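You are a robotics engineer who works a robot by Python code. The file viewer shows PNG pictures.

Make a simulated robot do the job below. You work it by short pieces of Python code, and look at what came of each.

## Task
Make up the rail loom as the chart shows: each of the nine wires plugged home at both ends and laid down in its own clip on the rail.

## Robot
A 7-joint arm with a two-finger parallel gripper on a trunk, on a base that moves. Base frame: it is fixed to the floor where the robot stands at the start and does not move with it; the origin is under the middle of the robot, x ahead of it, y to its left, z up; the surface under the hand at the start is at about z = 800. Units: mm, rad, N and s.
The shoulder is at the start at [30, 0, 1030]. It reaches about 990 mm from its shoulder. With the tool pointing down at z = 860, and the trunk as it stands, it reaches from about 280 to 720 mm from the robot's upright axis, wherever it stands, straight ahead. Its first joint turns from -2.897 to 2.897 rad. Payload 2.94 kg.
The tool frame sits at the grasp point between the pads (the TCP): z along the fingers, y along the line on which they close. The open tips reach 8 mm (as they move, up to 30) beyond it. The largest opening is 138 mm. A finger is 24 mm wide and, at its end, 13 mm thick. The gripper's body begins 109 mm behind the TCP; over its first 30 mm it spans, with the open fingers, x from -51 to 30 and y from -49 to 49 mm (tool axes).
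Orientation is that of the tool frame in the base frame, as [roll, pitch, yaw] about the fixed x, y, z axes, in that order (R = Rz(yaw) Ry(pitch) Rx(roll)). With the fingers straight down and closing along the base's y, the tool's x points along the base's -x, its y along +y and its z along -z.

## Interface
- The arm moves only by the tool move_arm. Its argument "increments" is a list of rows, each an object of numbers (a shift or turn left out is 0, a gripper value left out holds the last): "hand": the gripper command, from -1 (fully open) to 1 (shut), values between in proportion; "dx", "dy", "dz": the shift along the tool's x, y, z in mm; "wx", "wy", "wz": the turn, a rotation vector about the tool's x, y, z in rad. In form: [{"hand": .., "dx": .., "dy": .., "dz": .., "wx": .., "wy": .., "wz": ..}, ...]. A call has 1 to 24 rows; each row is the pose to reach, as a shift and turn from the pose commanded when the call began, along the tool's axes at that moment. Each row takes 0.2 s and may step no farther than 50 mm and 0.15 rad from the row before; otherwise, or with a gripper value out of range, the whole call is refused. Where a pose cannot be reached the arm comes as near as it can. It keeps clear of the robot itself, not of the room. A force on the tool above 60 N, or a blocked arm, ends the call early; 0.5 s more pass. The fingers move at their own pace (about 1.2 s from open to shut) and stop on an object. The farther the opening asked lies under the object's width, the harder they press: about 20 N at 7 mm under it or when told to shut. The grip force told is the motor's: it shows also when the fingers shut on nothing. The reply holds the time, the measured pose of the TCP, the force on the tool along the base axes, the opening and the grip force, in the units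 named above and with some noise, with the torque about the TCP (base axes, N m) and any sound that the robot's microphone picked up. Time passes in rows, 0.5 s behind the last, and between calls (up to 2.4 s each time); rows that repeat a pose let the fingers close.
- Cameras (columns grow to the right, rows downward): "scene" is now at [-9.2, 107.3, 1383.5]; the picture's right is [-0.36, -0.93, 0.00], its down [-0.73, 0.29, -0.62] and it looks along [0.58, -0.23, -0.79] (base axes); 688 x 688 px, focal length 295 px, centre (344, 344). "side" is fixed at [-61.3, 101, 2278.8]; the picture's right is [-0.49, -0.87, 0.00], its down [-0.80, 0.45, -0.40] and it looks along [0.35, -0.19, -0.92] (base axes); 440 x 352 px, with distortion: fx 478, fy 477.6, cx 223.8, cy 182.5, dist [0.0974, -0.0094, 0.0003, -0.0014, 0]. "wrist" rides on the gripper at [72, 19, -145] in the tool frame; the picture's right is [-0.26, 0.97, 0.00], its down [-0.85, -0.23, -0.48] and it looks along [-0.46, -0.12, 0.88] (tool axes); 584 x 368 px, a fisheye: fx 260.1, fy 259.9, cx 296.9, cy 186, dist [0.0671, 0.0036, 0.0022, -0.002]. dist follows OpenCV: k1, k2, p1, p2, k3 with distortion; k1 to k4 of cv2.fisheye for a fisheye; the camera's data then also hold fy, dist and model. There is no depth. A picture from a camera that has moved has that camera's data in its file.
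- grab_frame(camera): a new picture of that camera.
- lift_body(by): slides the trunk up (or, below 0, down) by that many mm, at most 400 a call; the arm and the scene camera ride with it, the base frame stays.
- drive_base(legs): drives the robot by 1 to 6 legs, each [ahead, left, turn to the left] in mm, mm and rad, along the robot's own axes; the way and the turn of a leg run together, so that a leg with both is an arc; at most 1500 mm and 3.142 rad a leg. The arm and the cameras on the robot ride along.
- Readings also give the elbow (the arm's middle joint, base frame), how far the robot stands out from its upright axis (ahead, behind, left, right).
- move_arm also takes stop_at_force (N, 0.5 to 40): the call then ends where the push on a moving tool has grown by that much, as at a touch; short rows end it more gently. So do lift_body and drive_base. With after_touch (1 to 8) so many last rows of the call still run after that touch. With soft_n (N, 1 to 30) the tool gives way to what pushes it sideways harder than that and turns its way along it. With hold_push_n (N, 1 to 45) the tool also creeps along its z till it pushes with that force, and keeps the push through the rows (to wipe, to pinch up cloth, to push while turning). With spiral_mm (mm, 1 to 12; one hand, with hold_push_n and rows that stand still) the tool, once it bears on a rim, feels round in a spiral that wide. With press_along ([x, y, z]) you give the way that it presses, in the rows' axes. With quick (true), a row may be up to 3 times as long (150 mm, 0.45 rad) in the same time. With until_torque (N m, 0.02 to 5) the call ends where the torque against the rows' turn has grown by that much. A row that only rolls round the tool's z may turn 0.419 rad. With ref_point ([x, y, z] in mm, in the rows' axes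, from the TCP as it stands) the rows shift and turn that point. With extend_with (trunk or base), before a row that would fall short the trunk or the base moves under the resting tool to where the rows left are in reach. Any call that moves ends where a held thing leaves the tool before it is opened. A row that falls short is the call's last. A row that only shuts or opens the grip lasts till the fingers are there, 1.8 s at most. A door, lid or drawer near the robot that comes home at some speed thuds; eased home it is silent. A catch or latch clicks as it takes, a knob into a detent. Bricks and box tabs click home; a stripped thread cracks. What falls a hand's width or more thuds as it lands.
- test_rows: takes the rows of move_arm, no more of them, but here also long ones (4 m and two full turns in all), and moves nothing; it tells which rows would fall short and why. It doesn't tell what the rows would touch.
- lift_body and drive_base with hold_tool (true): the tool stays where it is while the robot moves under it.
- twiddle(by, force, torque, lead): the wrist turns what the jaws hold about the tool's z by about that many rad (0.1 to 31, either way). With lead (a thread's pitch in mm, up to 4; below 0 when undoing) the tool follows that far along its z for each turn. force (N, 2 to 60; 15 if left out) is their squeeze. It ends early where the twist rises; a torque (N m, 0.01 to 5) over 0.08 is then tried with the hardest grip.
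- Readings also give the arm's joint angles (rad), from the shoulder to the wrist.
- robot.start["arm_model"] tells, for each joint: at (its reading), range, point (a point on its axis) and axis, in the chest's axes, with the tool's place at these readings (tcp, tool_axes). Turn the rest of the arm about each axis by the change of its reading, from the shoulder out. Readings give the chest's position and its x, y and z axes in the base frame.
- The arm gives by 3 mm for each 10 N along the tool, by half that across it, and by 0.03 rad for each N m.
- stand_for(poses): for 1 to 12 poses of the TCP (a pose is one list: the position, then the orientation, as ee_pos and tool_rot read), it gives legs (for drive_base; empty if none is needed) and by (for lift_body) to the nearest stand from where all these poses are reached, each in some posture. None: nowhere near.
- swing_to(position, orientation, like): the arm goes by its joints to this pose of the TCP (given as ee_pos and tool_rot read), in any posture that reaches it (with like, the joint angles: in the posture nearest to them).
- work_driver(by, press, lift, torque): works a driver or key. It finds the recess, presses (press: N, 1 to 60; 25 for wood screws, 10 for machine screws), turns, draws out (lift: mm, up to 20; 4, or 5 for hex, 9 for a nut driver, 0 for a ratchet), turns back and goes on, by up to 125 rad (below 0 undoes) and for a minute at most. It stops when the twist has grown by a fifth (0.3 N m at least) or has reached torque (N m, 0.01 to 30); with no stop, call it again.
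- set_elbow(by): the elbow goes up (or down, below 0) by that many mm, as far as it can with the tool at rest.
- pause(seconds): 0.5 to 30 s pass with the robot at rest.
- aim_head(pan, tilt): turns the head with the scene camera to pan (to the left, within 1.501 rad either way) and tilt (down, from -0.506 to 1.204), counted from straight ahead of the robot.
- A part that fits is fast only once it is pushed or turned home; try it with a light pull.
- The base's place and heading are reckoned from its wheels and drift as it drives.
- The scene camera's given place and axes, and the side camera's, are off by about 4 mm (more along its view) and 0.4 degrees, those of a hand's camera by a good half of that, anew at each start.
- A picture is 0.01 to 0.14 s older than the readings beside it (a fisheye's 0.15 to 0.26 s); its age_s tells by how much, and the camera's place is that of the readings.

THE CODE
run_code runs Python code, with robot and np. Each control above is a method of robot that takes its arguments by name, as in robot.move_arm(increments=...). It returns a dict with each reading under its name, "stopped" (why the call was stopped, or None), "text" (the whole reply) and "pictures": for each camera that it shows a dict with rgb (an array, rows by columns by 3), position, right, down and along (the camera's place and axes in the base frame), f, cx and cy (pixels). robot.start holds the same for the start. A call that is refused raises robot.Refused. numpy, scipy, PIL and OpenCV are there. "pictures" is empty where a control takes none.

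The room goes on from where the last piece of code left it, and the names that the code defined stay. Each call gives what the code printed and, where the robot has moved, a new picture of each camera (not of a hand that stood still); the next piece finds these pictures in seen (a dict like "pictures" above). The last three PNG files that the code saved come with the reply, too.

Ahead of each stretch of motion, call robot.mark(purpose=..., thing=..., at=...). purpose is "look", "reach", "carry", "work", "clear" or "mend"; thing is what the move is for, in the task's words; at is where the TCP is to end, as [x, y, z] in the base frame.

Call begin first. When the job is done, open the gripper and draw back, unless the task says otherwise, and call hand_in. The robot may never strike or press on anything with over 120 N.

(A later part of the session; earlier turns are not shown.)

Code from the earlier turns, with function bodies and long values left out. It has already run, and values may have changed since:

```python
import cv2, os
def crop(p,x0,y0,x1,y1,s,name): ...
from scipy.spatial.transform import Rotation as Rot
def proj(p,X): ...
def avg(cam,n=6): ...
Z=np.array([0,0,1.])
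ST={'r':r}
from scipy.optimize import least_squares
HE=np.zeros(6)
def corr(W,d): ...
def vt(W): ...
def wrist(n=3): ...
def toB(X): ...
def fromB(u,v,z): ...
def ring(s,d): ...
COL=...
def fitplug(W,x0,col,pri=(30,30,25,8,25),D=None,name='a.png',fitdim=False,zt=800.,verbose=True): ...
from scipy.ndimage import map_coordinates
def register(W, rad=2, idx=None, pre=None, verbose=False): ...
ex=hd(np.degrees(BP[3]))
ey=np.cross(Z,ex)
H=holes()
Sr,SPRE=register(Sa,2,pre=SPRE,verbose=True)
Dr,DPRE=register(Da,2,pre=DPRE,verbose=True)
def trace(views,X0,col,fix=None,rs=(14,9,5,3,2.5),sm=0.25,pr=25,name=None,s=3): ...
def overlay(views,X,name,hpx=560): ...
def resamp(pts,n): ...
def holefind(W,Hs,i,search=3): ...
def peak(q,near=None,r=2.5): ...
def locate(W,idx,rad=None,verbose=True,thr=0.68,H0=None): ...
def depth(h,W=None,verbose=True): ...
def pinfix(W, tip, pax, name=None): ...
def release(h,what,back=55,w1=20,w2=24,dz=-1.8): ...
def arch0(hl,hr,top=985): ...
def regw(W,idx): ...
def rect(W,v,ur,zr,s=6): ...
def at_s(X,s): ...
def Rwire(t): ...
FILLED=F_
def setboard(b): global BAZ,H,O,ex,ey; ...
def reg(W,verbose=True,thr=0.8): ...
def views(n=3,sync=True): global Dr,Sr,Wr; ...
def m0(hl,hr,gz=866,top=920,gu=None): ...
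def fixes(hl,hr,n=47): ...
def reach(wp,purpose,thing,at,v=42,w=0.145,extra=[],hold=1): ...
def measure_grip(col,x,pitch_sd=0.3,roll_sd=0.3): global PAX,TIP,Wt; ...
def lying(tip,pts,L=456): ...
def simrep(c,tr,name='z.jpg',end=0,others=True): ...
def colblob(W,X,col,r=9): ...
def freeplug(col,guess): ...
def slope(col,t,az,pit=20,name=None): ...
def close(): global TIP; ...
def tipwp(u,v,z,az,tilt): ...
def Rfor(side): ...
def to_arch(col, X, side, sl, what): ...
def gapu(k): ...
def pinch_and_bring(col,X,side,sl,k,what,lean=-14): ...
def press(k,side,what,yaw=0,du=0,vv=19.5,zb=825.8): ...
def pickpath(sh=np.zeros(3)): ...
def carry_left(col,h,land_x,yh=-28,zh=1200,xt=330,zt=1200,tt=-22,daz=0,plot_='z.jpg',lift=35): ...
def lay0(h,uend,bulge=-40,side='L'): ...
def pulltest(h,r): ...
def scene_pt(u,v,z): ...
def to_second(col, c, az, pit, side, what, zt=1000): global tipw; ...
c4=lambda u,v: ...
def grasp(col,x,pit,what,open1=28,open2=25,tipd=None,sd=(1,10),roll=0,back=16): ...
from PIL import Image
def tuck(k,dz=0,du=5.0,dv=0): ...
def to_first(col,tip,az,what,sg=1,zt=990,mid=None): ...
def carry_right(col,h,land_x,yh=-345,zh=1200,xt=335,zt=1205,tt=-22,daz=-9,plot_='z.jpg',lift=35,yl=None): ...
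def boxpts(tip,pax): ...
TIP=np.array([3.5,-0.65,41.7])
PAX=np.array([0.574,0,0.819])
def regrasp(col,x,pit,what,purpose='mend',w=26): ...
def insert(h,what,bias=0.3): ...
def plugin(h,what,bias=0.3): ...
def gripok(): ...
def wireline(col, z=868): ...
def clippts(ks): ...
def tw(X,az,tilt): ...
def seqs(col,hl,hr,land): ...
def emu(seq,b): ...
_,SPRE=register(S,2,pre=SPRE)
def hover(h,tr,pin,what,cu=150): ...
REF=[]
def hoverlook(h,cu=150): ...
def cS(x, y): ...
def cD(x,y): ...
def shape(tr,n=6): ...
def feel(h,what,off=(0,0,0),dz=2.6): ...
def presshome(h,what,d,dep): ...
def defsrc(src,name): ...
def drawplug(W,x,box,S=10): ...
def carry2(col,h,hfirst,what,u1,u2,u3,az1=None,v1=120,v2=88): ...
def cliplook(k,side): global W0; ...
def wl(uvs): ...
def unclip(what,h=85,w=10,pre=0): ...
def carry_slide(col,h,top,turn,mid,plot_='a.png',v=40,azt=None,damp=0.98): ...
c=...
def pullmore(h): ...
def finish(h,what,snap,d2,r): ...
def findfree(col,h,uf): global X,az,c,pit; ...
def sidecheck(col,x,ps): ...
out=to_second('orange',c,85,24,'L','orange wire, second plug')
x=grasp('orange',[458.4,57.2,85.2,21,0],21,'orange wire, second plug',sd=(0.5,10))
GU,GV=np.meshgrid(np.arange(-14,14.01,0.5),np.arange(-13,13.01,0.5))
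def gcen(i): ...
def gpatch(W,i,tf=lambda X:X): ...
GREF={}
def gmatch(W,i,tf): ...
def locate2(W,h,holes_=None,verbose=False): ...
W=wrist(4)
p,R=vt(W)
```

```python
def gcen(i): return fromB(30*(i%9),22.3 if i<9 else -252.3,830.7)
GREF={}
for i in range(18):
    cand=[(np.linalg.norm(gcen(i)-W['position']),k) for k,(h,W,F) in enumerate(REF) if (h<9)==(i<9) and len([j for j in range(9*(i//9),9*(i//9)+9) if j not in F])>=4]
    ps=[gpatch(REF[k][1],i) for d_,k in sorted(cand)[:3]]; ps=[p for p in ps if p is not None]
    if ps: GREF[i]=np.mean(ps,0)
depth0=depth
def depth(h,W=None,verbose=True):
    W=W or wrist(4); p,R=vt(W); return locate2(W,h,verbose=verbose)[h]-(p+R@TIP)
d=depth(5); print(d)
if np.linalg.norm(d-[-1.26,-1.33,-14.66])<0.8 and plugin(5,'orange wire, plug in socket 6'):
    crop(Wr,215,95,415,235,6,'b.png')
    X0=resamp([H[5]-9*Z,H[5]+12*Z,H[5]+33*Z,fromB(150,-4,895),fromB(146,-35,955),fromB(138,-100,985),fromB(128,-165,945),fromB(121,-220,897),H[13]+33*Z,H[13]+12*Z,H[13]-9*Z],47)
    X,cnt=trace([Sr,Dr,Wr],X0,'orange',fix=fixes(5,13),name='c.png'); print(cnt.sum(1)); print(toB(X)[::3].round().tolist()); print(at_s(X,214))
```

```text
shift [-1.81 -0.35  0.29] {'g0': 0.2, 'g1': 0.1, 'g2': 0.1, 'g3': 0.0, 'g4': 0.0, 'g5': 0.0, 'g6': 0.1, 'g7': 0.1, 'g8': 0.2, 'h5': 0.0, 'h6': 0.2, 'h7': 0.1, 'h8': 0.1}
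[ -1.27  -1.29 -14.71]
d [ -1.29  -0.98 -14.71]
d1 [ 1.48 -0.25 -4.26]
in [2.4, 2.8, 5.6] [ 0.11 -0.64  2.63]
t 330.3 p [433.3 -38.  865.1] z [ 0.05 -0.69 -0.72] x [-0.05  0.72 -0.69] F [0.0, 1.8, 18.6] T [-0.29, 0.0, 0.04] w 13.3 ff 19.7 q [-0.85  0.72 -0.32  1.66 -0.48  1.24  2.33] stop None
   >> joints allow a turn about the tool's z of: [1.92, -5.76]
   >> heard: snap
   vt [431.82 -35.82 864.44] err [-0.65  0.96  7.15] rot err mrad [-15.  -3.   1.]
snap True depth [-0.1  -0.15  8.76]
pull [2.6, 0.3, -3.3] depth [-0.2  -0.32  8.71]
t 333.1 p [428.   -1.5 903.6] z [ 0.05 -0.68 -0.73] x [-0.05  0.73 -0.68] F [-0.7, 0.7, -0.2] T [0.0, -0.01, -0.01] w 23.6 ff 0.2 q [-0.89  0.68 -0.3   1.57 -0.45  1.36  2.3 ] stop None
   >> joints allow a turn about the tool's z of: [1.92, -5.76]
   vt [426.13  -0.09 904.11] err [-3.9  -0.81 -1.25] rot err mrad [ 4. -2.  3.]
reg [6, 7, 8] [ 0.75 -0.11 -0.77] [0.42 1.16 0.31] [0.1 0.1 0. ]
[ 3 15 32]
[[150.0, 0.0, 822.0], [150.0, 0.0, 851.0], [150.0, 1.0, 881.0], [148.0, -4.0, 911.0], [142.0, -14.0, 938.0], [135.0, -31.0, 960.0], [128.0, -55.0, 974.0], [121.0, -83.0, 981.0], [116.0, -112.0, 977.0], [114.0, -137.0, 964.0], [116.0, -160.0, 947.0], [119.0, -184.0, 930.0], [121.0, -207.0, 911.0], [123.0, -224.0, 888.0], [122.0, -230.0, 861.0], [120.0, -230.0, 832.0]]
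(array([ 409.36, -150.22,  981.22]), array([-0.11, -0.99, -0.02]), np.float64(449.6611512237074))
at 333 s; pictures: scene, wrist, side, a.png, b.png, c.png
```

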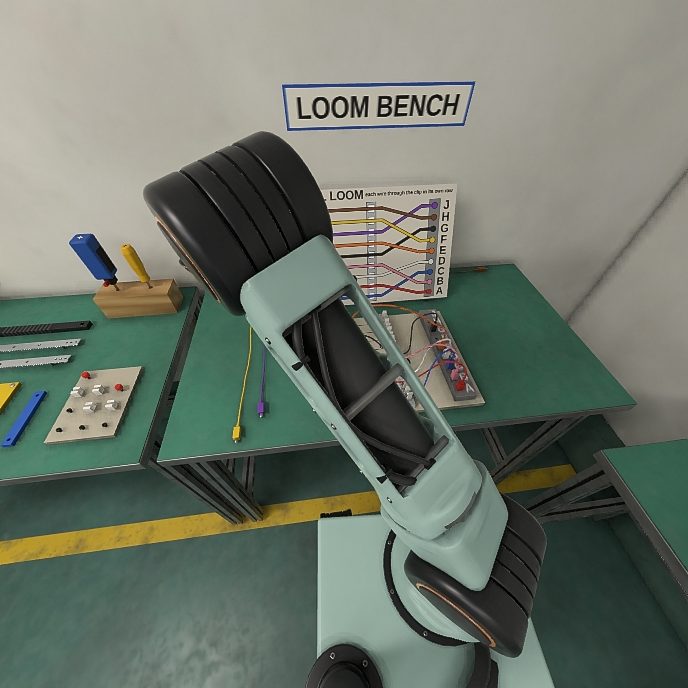

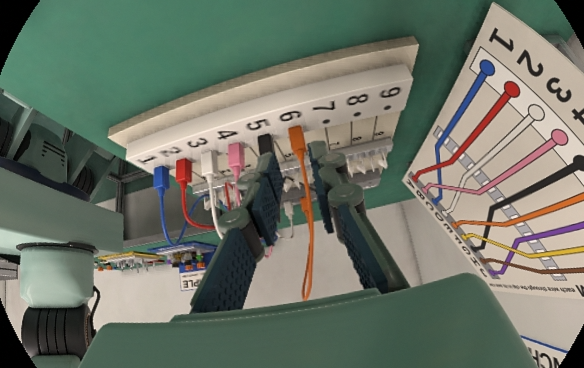

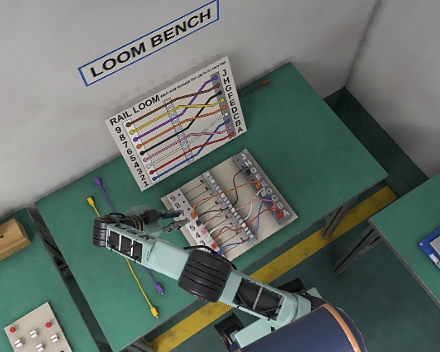

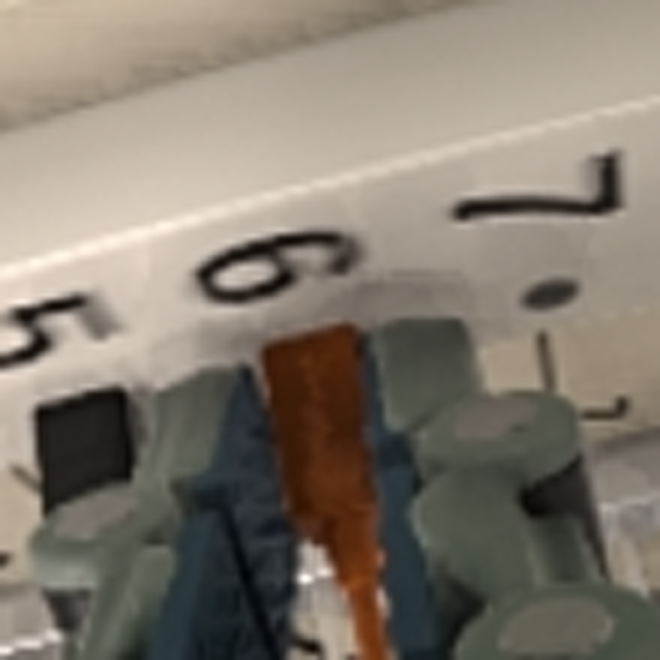

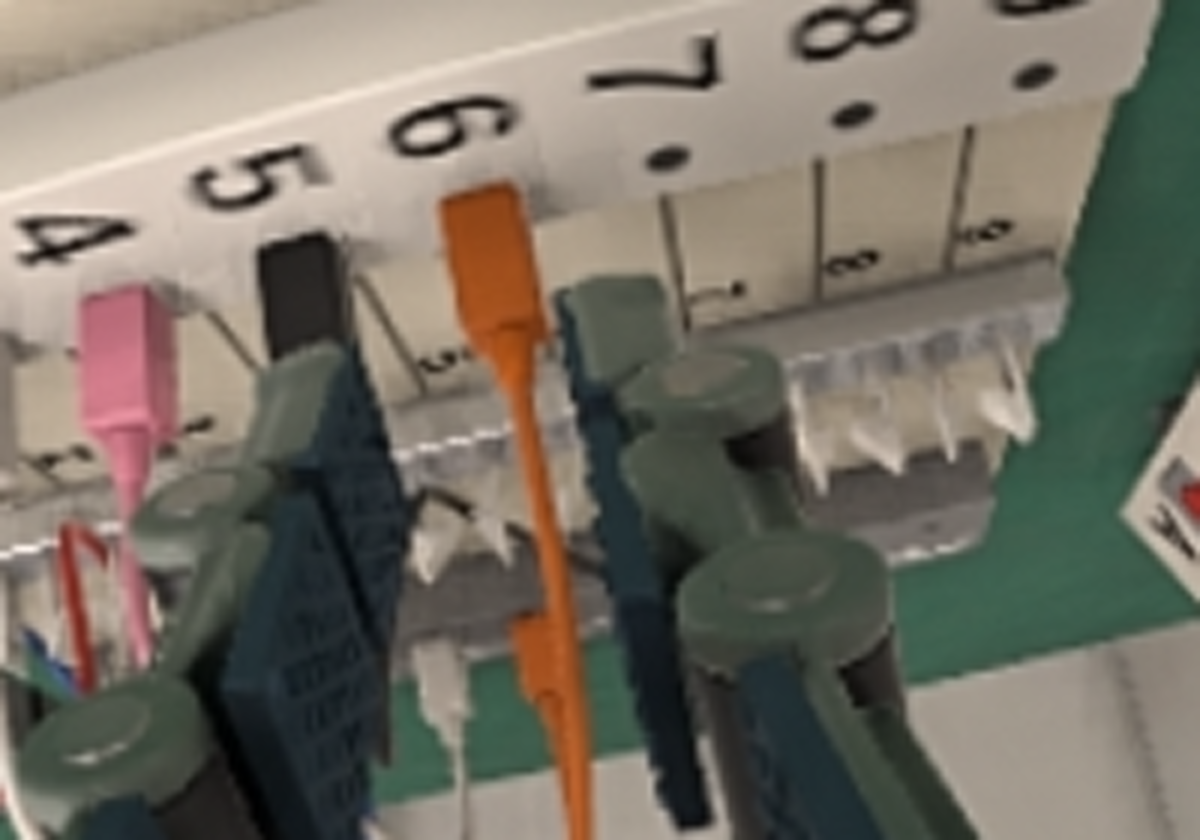

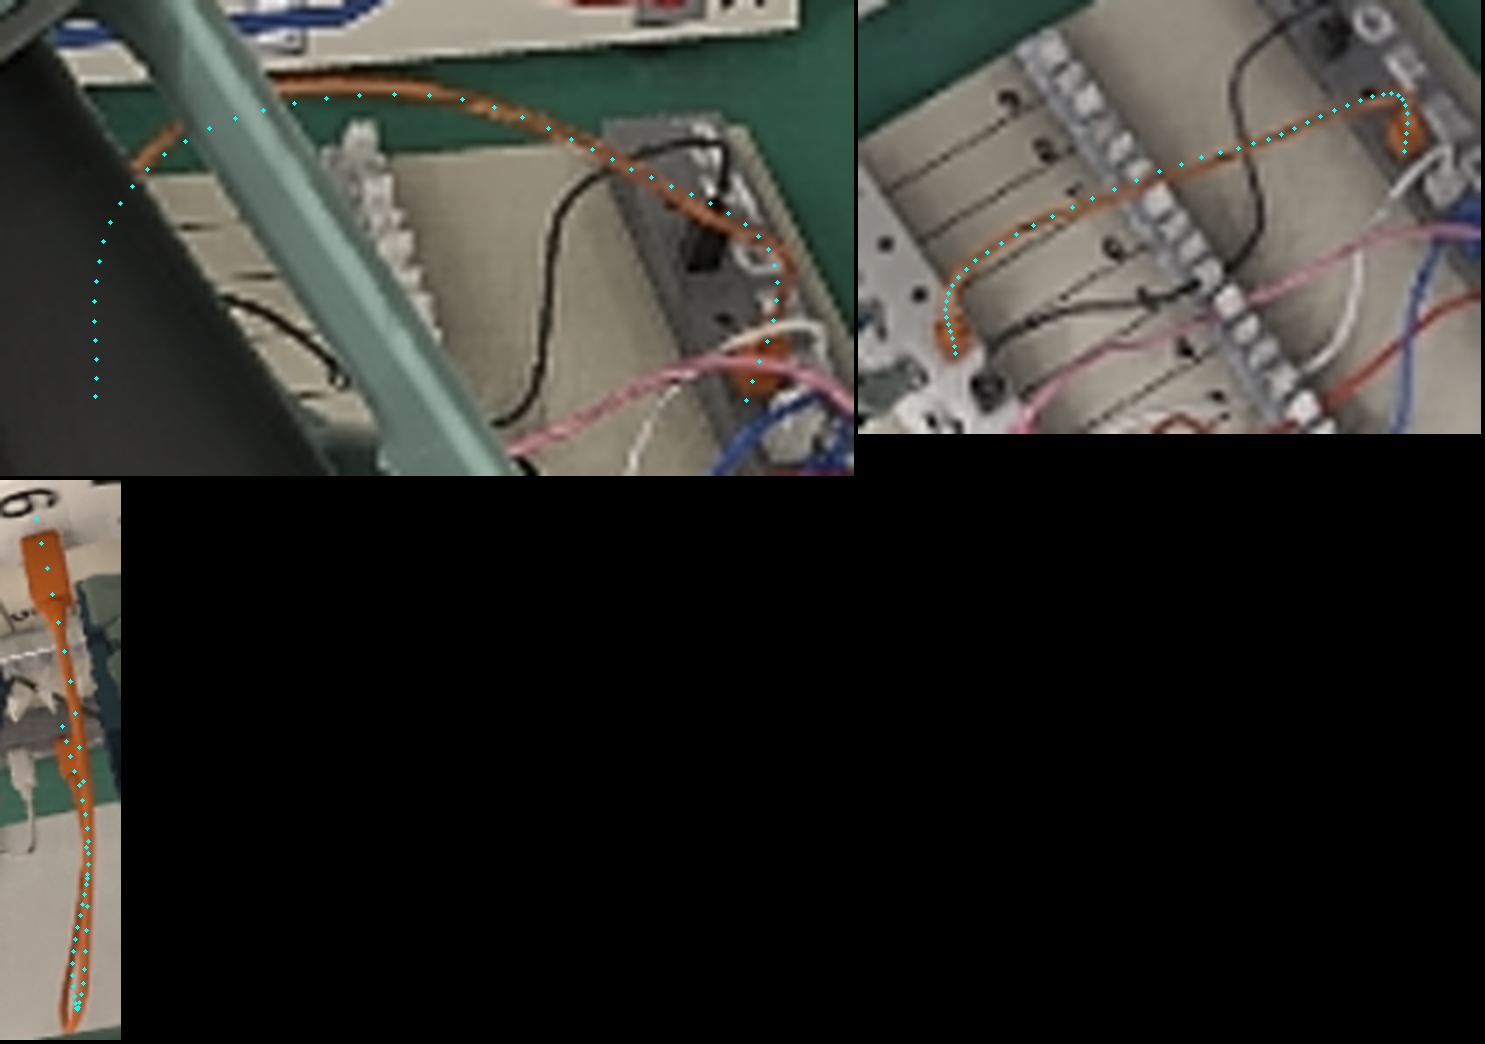

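```python
COL['orange2']=(180,108,58)
X0=X.copy(); i=np.arange(47); X0[:,2]+=10*np.exp(-((i-17)/6.)**2)-4*np.exp(-((i-35)/4.)**2)
X,cnt=trace([Sr,Dr,Wr],X0,'orange2',fix=fixes(5,13),rs=(7,5,3,2.5),name='c.png'); print(cnt.sum(1)); print(at_s(X,214))
r=to_arch('orange',X,'L',213,'orange wire, its middle for clip 6')
views(); X,cnt=trace([Sr,Dr,Wr],X,'orange2',fix=fixes(5,13),rs=(6,4,3,2.5),name='b.png'); print(cnt.sum(1)); print(toB(at_s(X,232)[0]),at_s(X,232))
```

```text
[26 28 30]
(array([ 404.64, -139.8 ,  988.5 ]), array([-0.13, -0.99, -0.04]), np.float64(464.87379110218933))
grip [[112.58 -96.81 985.68]] [0.05 0.97 0.25] L 464.87379110218933
t 335.5 p [ 401.8 -174.1 1039.8] z [ 0.02  0.25 -0.97] x [0.07 0.97 0.25] F [0.3, 0.3, 0.3] T [0.0, 0.01, -0.01] w 29.6 ff 0.0 q [-0.26  0.13 -0.51  1.77  0.32  1.32  1.3 ] stop None
   >> joints allow a turn about the tool's z of: [1.745, -4.363]
   vt [ 401.83 -173.44 1041.08] err [-1.19 -1.91  1.7 ] rot err mrad [ -1.  -3. -12.]
reg [6, 7, 8, 16, 17] [-0.12  0.13  0.45] [-0.28 -0.5  -0.1 ] [0.1 0.  0.  0.  0. ]
[41 28 27]
[[112.79 -96.75 985.12]] (array([ 403.31, -157.38,  985.12]), array([-0.04, -0.96, -0.29]), np.float64(464.1440520576872))
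at 336 s; pictures: scene, wrist, side, c.png, b.png
```

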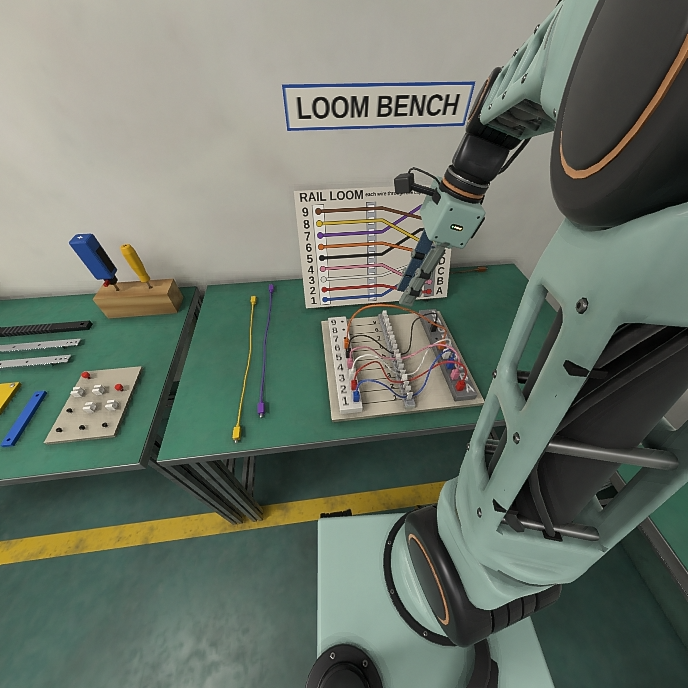

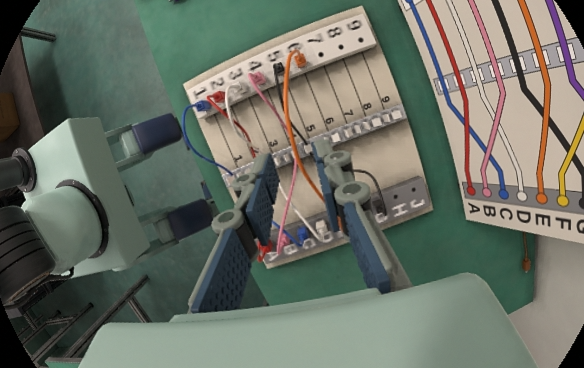

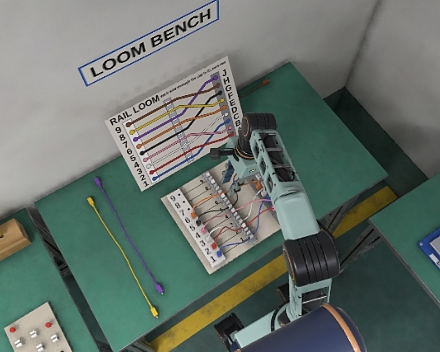

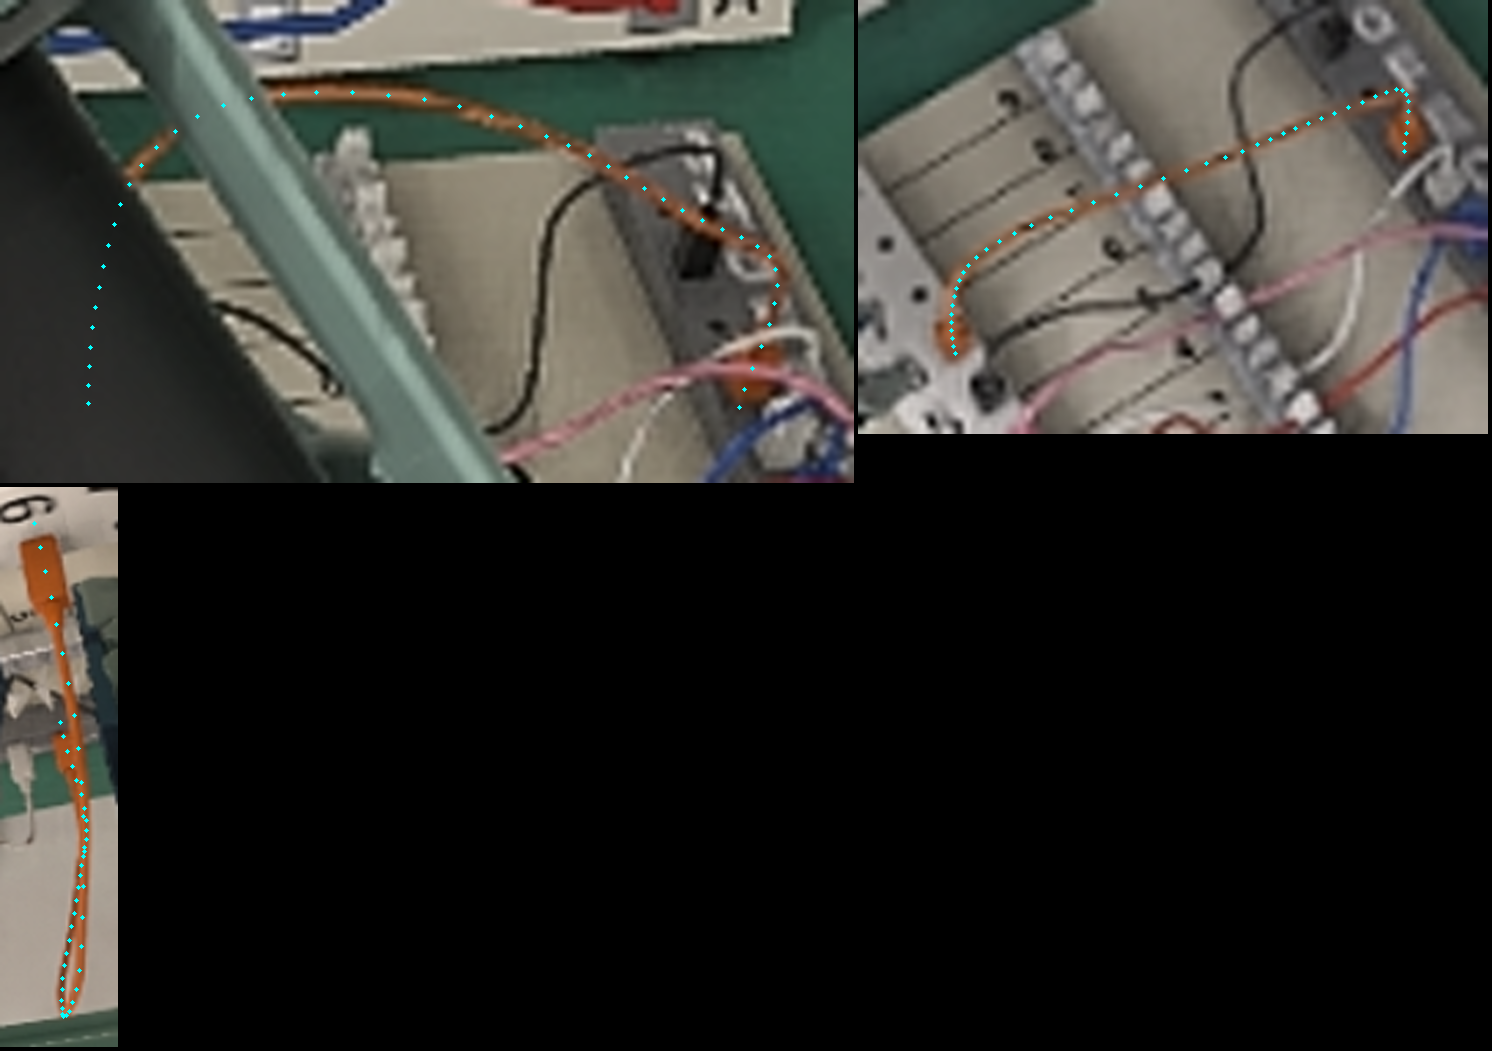

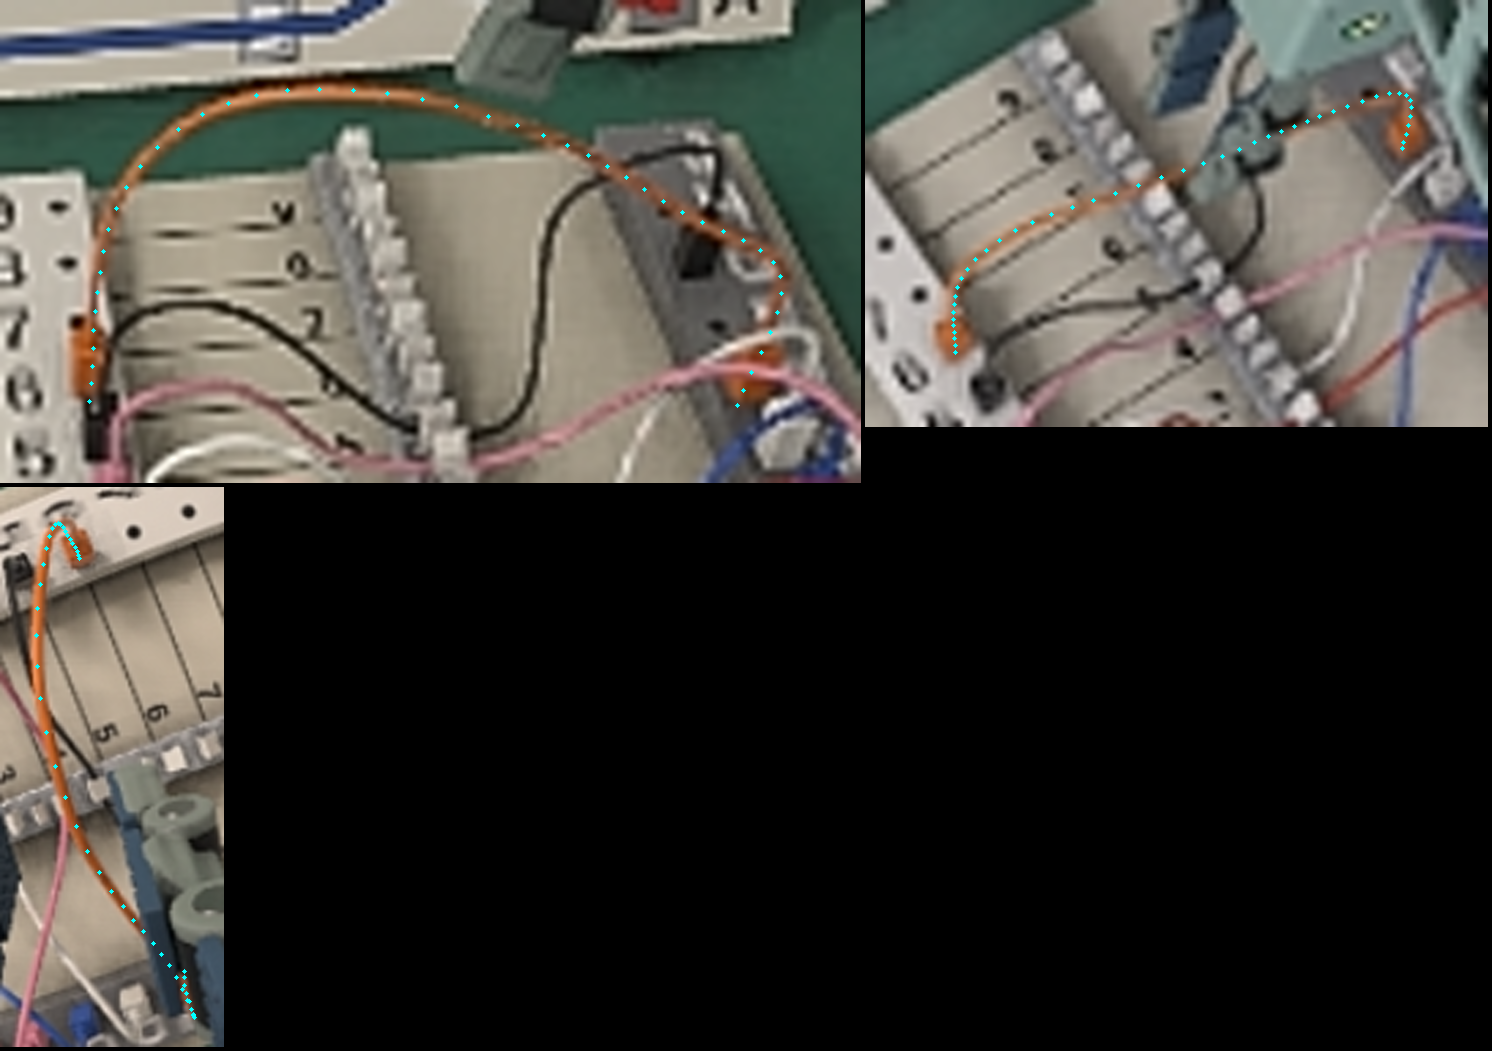

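```python
r=pinch_and_bring('orange',X,'L',213,5,'orange wire into clip 6',lean=-1)
cliplook(5,'L')
```

```text
t 337.3 p [ 403.5 -162.9 1006.8] z [ 0.01  0.29 -0.96] x [0.04 0.96 0.29] F [0.5, -0.1, -0.6] T [0.04, -0.01, 0.01] w 2.3 ff 19.3 q [-0.24  0.17 -0.5   1.84  0.39  1.25  1.22] stop None
   >> mean force: [0.33, 0.04, -0.07]
   >> joints allow a turn about the tool's z of: [1.745, -4.189]
   vt [ 400.82 -162.4  1006.28] err [-2.93  1.46 -0.39] rot err mrad [ 2.  3. -3.]
t 339.1 p [ 438.8 -190.1  890.7] z [-0.   -0.06 -1.  ] x [-0.07  1.   -0.06] F [1.3, 1.2, -0.2] T [0.04, -0.02, 0.01] w 2.3 ff 19.8 q [-0.35  0.38 -0.47  1.89  0.13  0.91  1.33] stop None
   >> joints allow a turn about the tool's z of: [2.443, -5.411]
   vt [ 437.94 -187.84  890.97] err [-3.67  2.13 -0.46] rot err mrad [ 4.  5. -1.]
reg [16, 17] [-0.02  0.82  0.06] [-1.06 -0.1   0.48] [0. 0.]
tips [ 145.98 -131.21  861.41]
tips [ 145.71 -132.08  861.88]
at 339 s; pictures: scene, wrist, side, a.png, b.png
```

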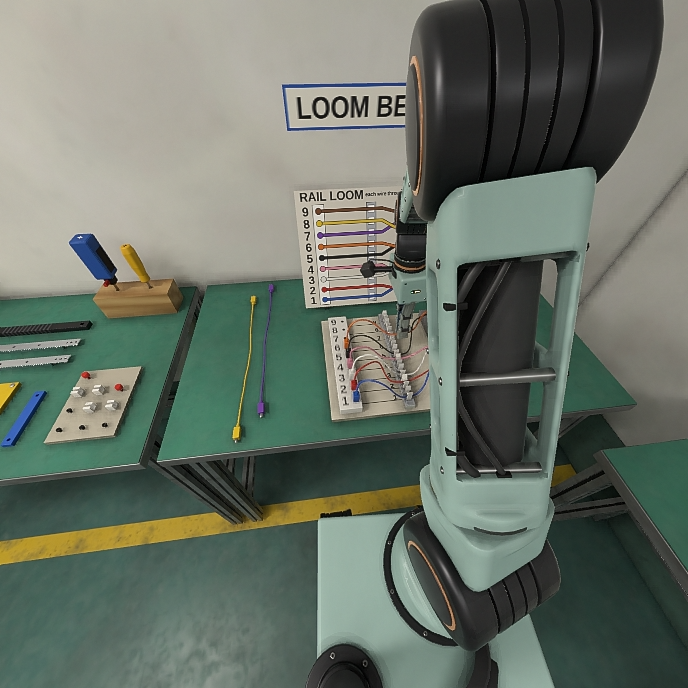

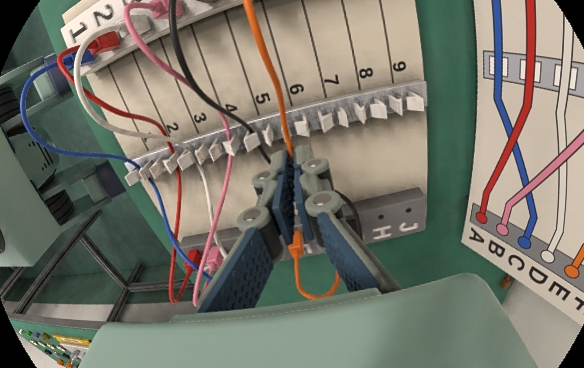

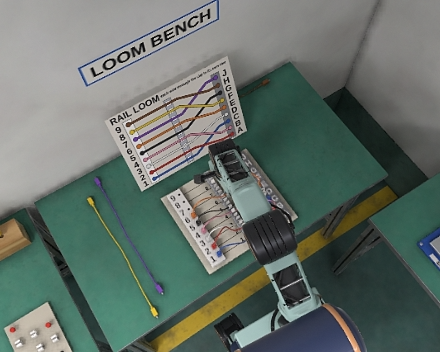

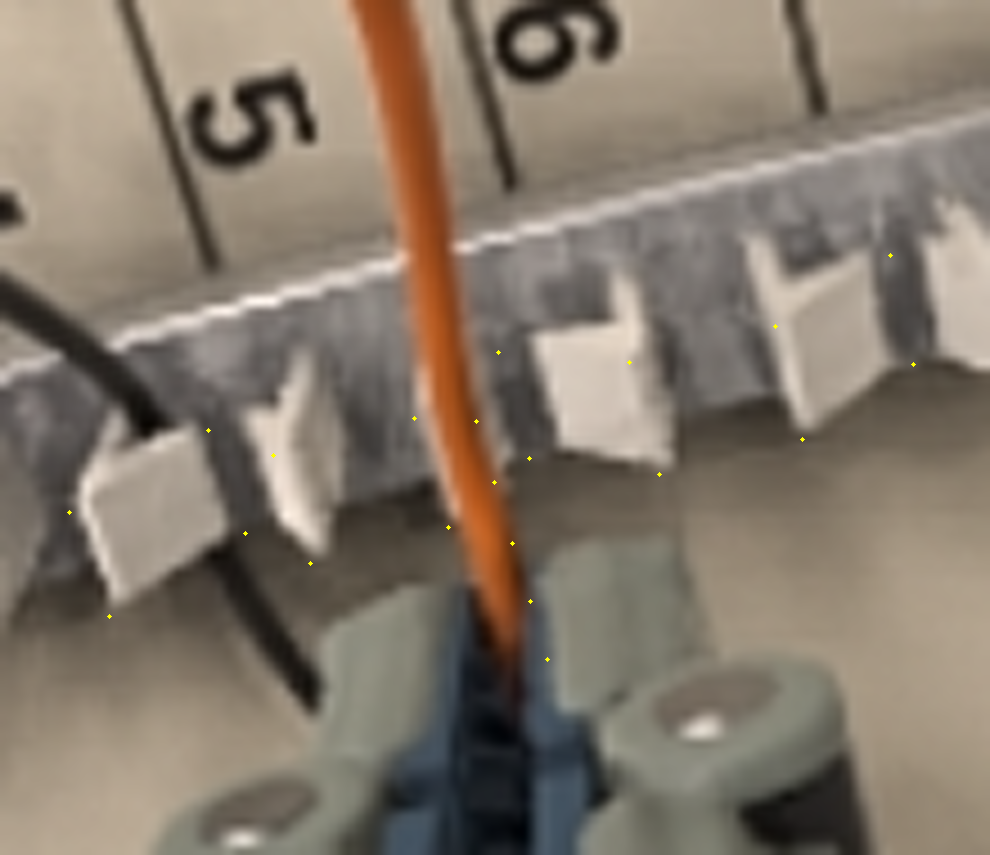

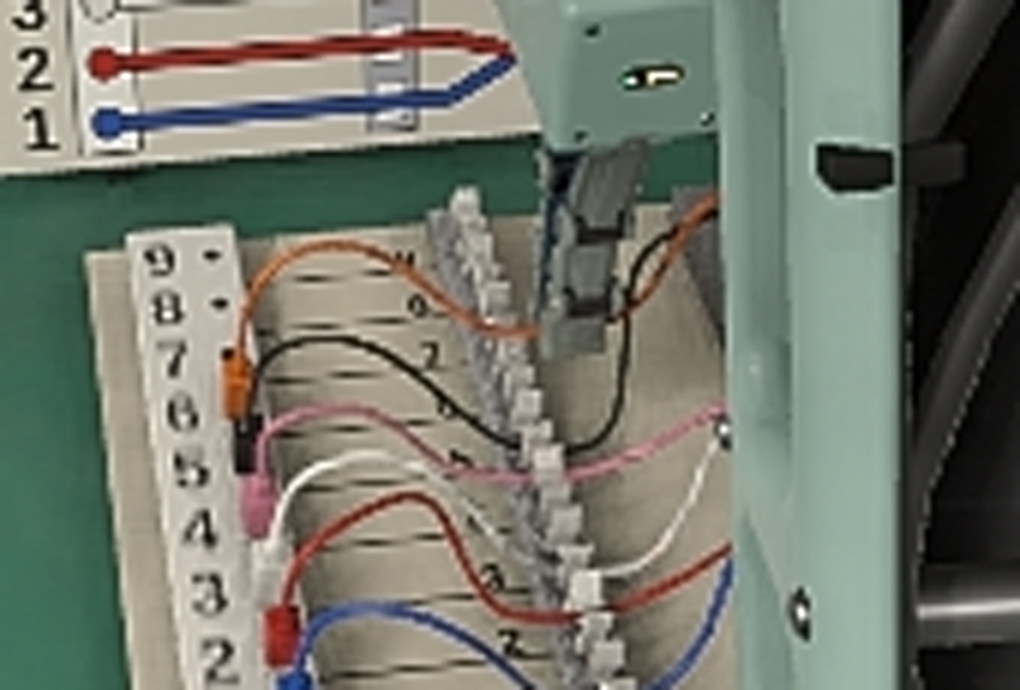

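```python
r=press(5,'L','orange wire into clip 6',yaw=0,du=0.3,vv=19.8)
crop(Wr,190,70,400,250,5,'a.png')
```

```text
t 341.5 p [ 442.3 -191.5  854. ] z [ 0.01 -0.07 -1.  ] x [-0.06  1.   -0.07] F [0.1, -0.1, -1.1] T [-0.01, 0.0, 0.0] w 2.3 ff 19.5 q [-0.34  0.44 -0.45  1.92  0.16  0.81  1.32] stop None
   >> joints allow a turn about the tool's z of: [2.443, -5.411]
   vt [ 441.77 -189.29  855.79] err [-0.19  1.45  0.56] rot err mrad [-2. -1. -8.]
reg [16, 17] [ 0.36  1.02 -0.17] [-1.16  0.53  0.58] [0. 0.]
tips [[ 150.04 -134.18  827.05]]
at 342 s; pictures: scene, wrist, side, b.png, a.png
```

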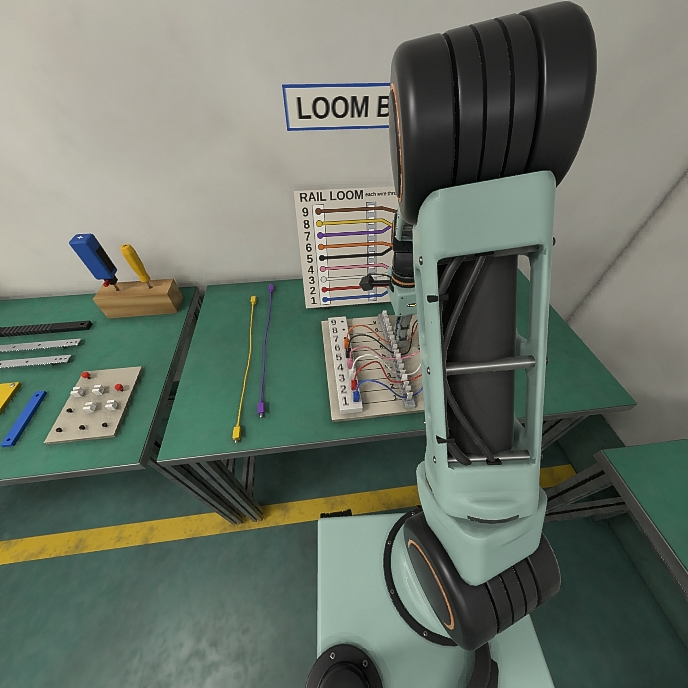

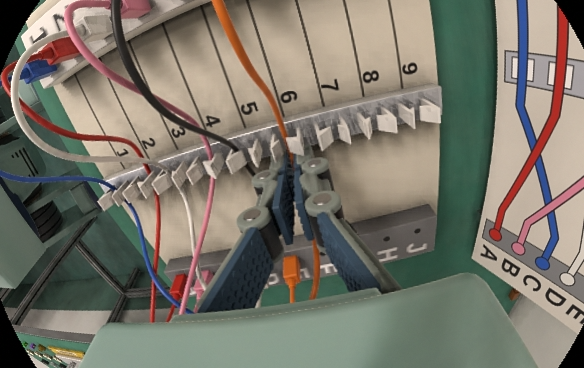

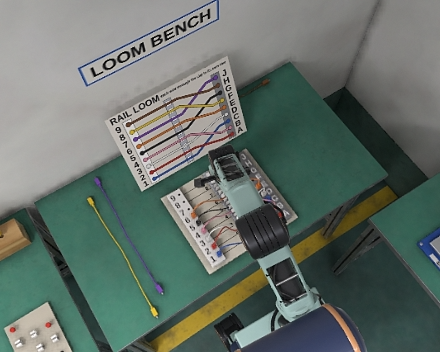

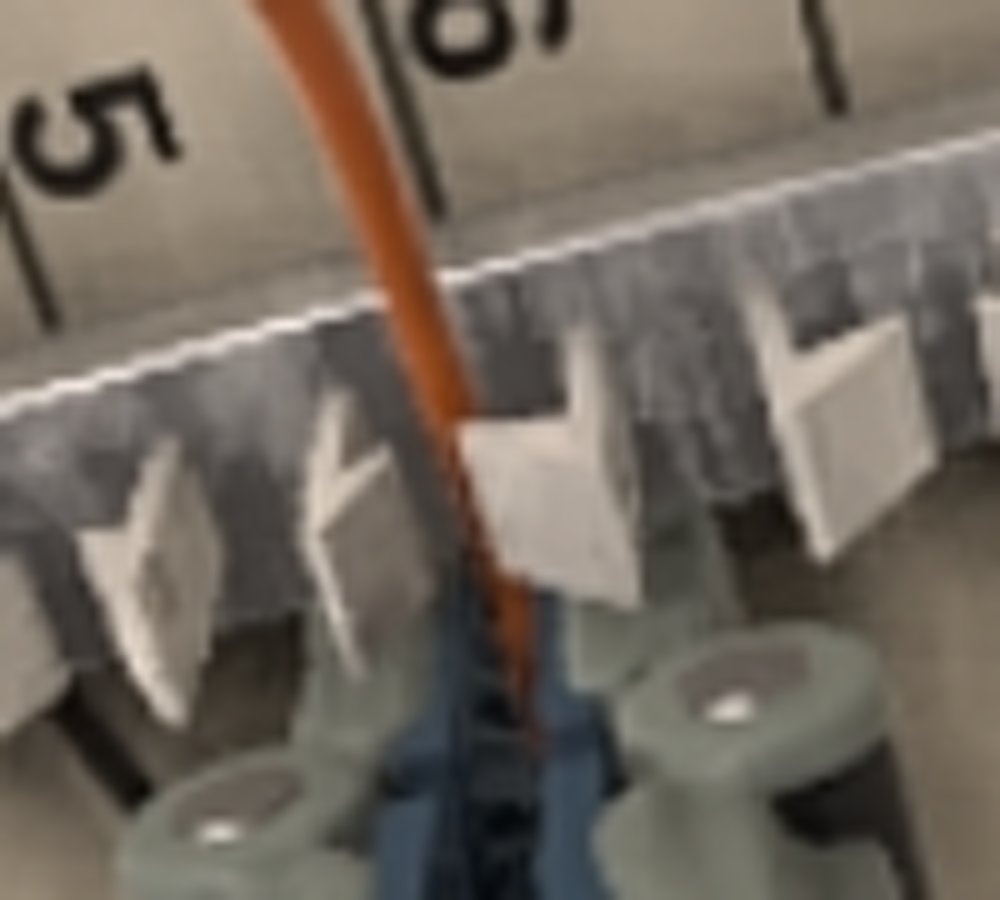

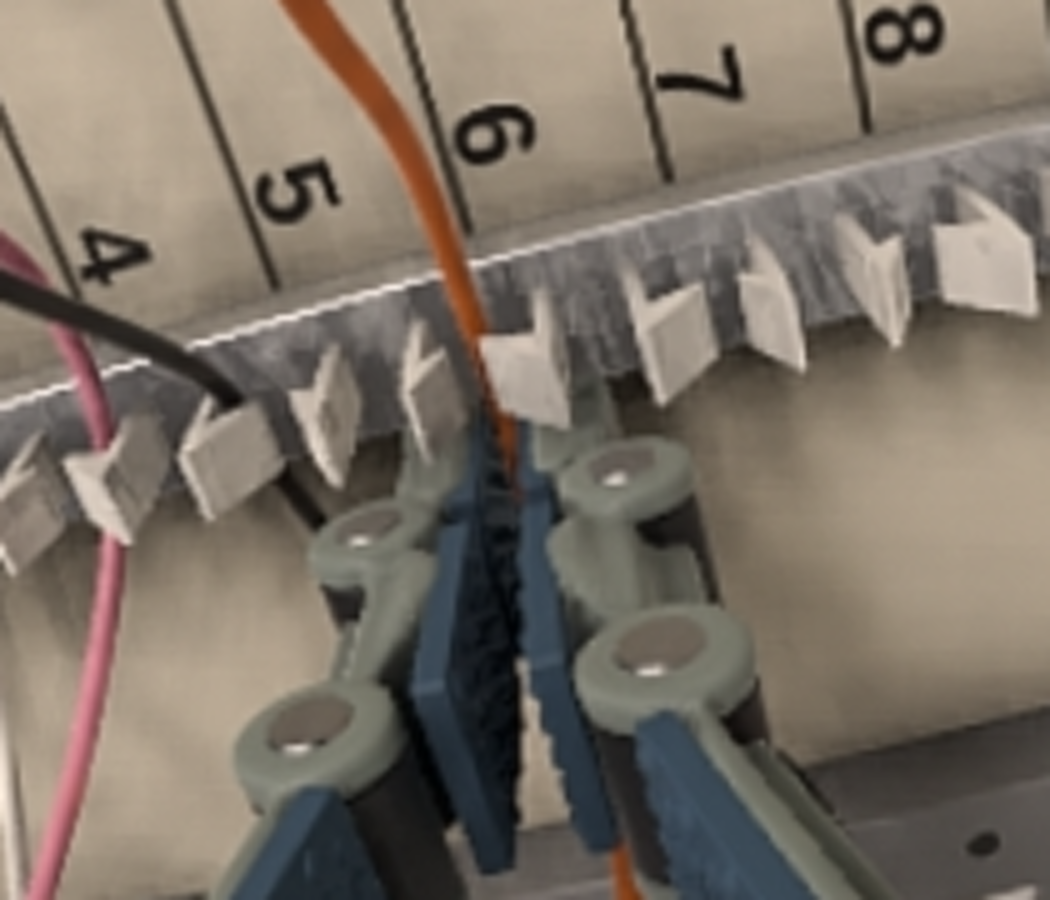

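```python
r=tuck(5,dz=-1.5,du=6.0,dv=-0.5)
```

```text
reg [14, 16, 17] [ 0.46 -0.16  0.82] [ 0.28  0.25 -1.15] [0.1 0.2 0.1]
F [-1.5, -1.1, 2.2] tips [[ 153.03 -135.33  824.65]]
at 342 s; pictures: scene, wrist, side, b.png
```

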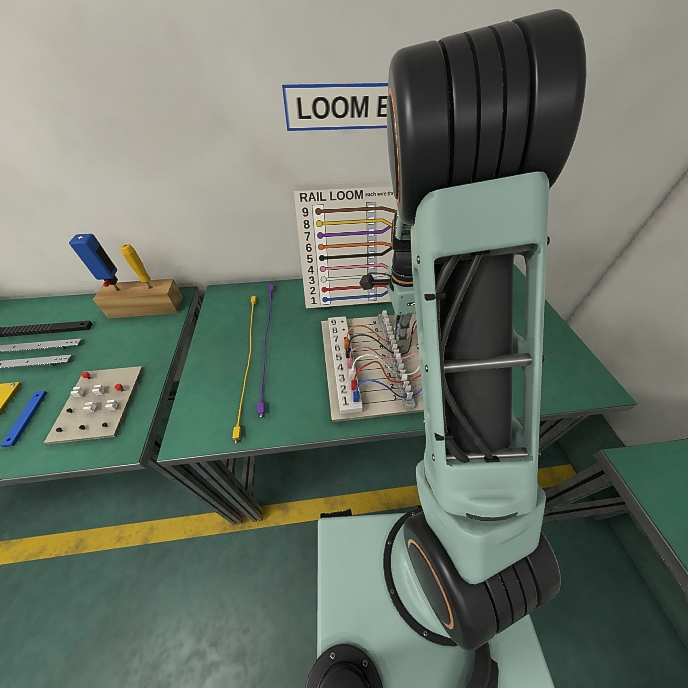

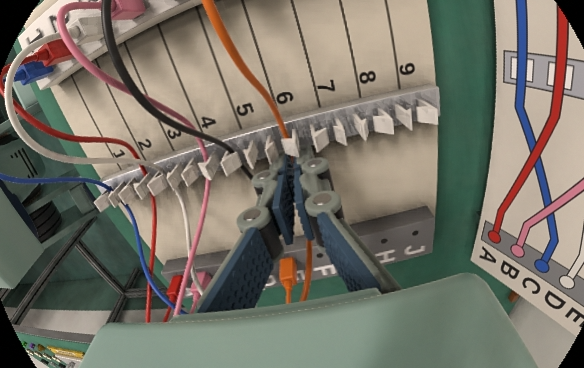

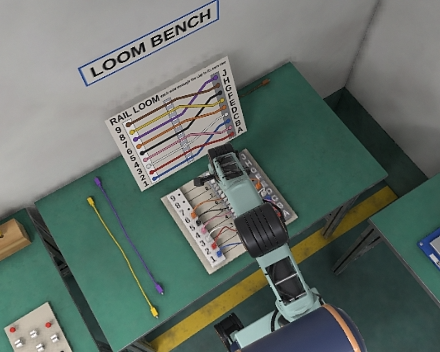

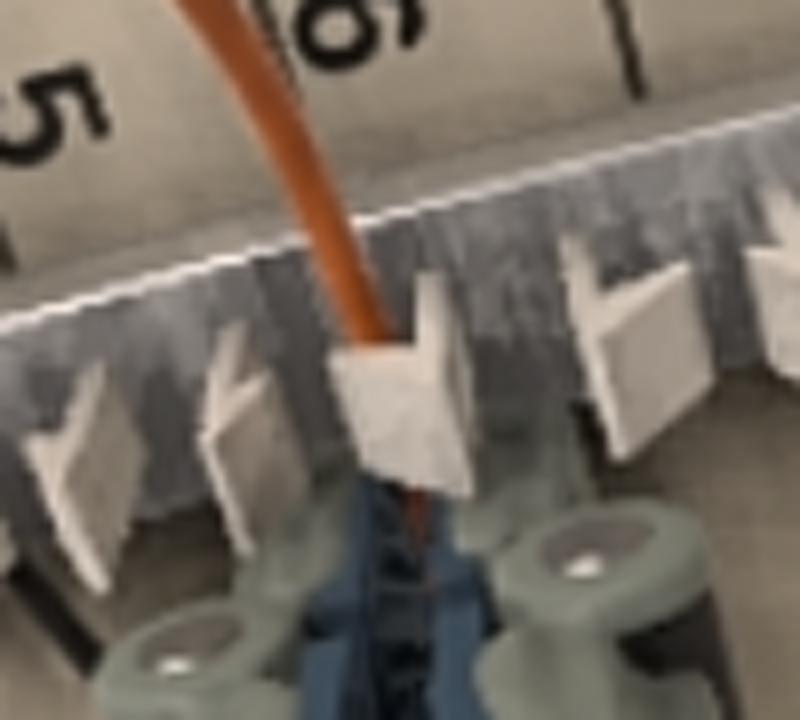

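```python
r=unclip('orange wire in clip 6',h=100,w=10)
crop(Wr,170,20,450,280,4,'a.png')
c=proj(Sr,fromB(120,-100,860)[None])[0]; crop(Sr,int(c[0])-80,int(c[1])-55,int(c[0])+90,int(c[1])+60,6,'b.png')
```

```text
t 344.9 p [ 451.3 -192.7  953.4] z [ 0.01 -0.07 -1.  ] x [-0.06  1.   -0.07] F [-0.1, -1.4, -0.1] T [0.03, -0.02, -0.02] w 12.2 ff 0.0 q [-0.37  0.32 -0.48  1.77  0.09  1.07  1.37] stop None
   >> joints allow a turn about the tool's z of: [2.443, -4.538]
   vt [ 449.19 -192.02  952.85] err [ 1.21 -1.2  -0.88] rot err mrad [ -1.  -5. -11.]
reg [16, 17] [ 0.49 -0.23  0.02] [ 0.35  0.74 -0.25] [0.1 0.1]
at 345 s; pictures: scene, wrist, side, a.png, b.png
```

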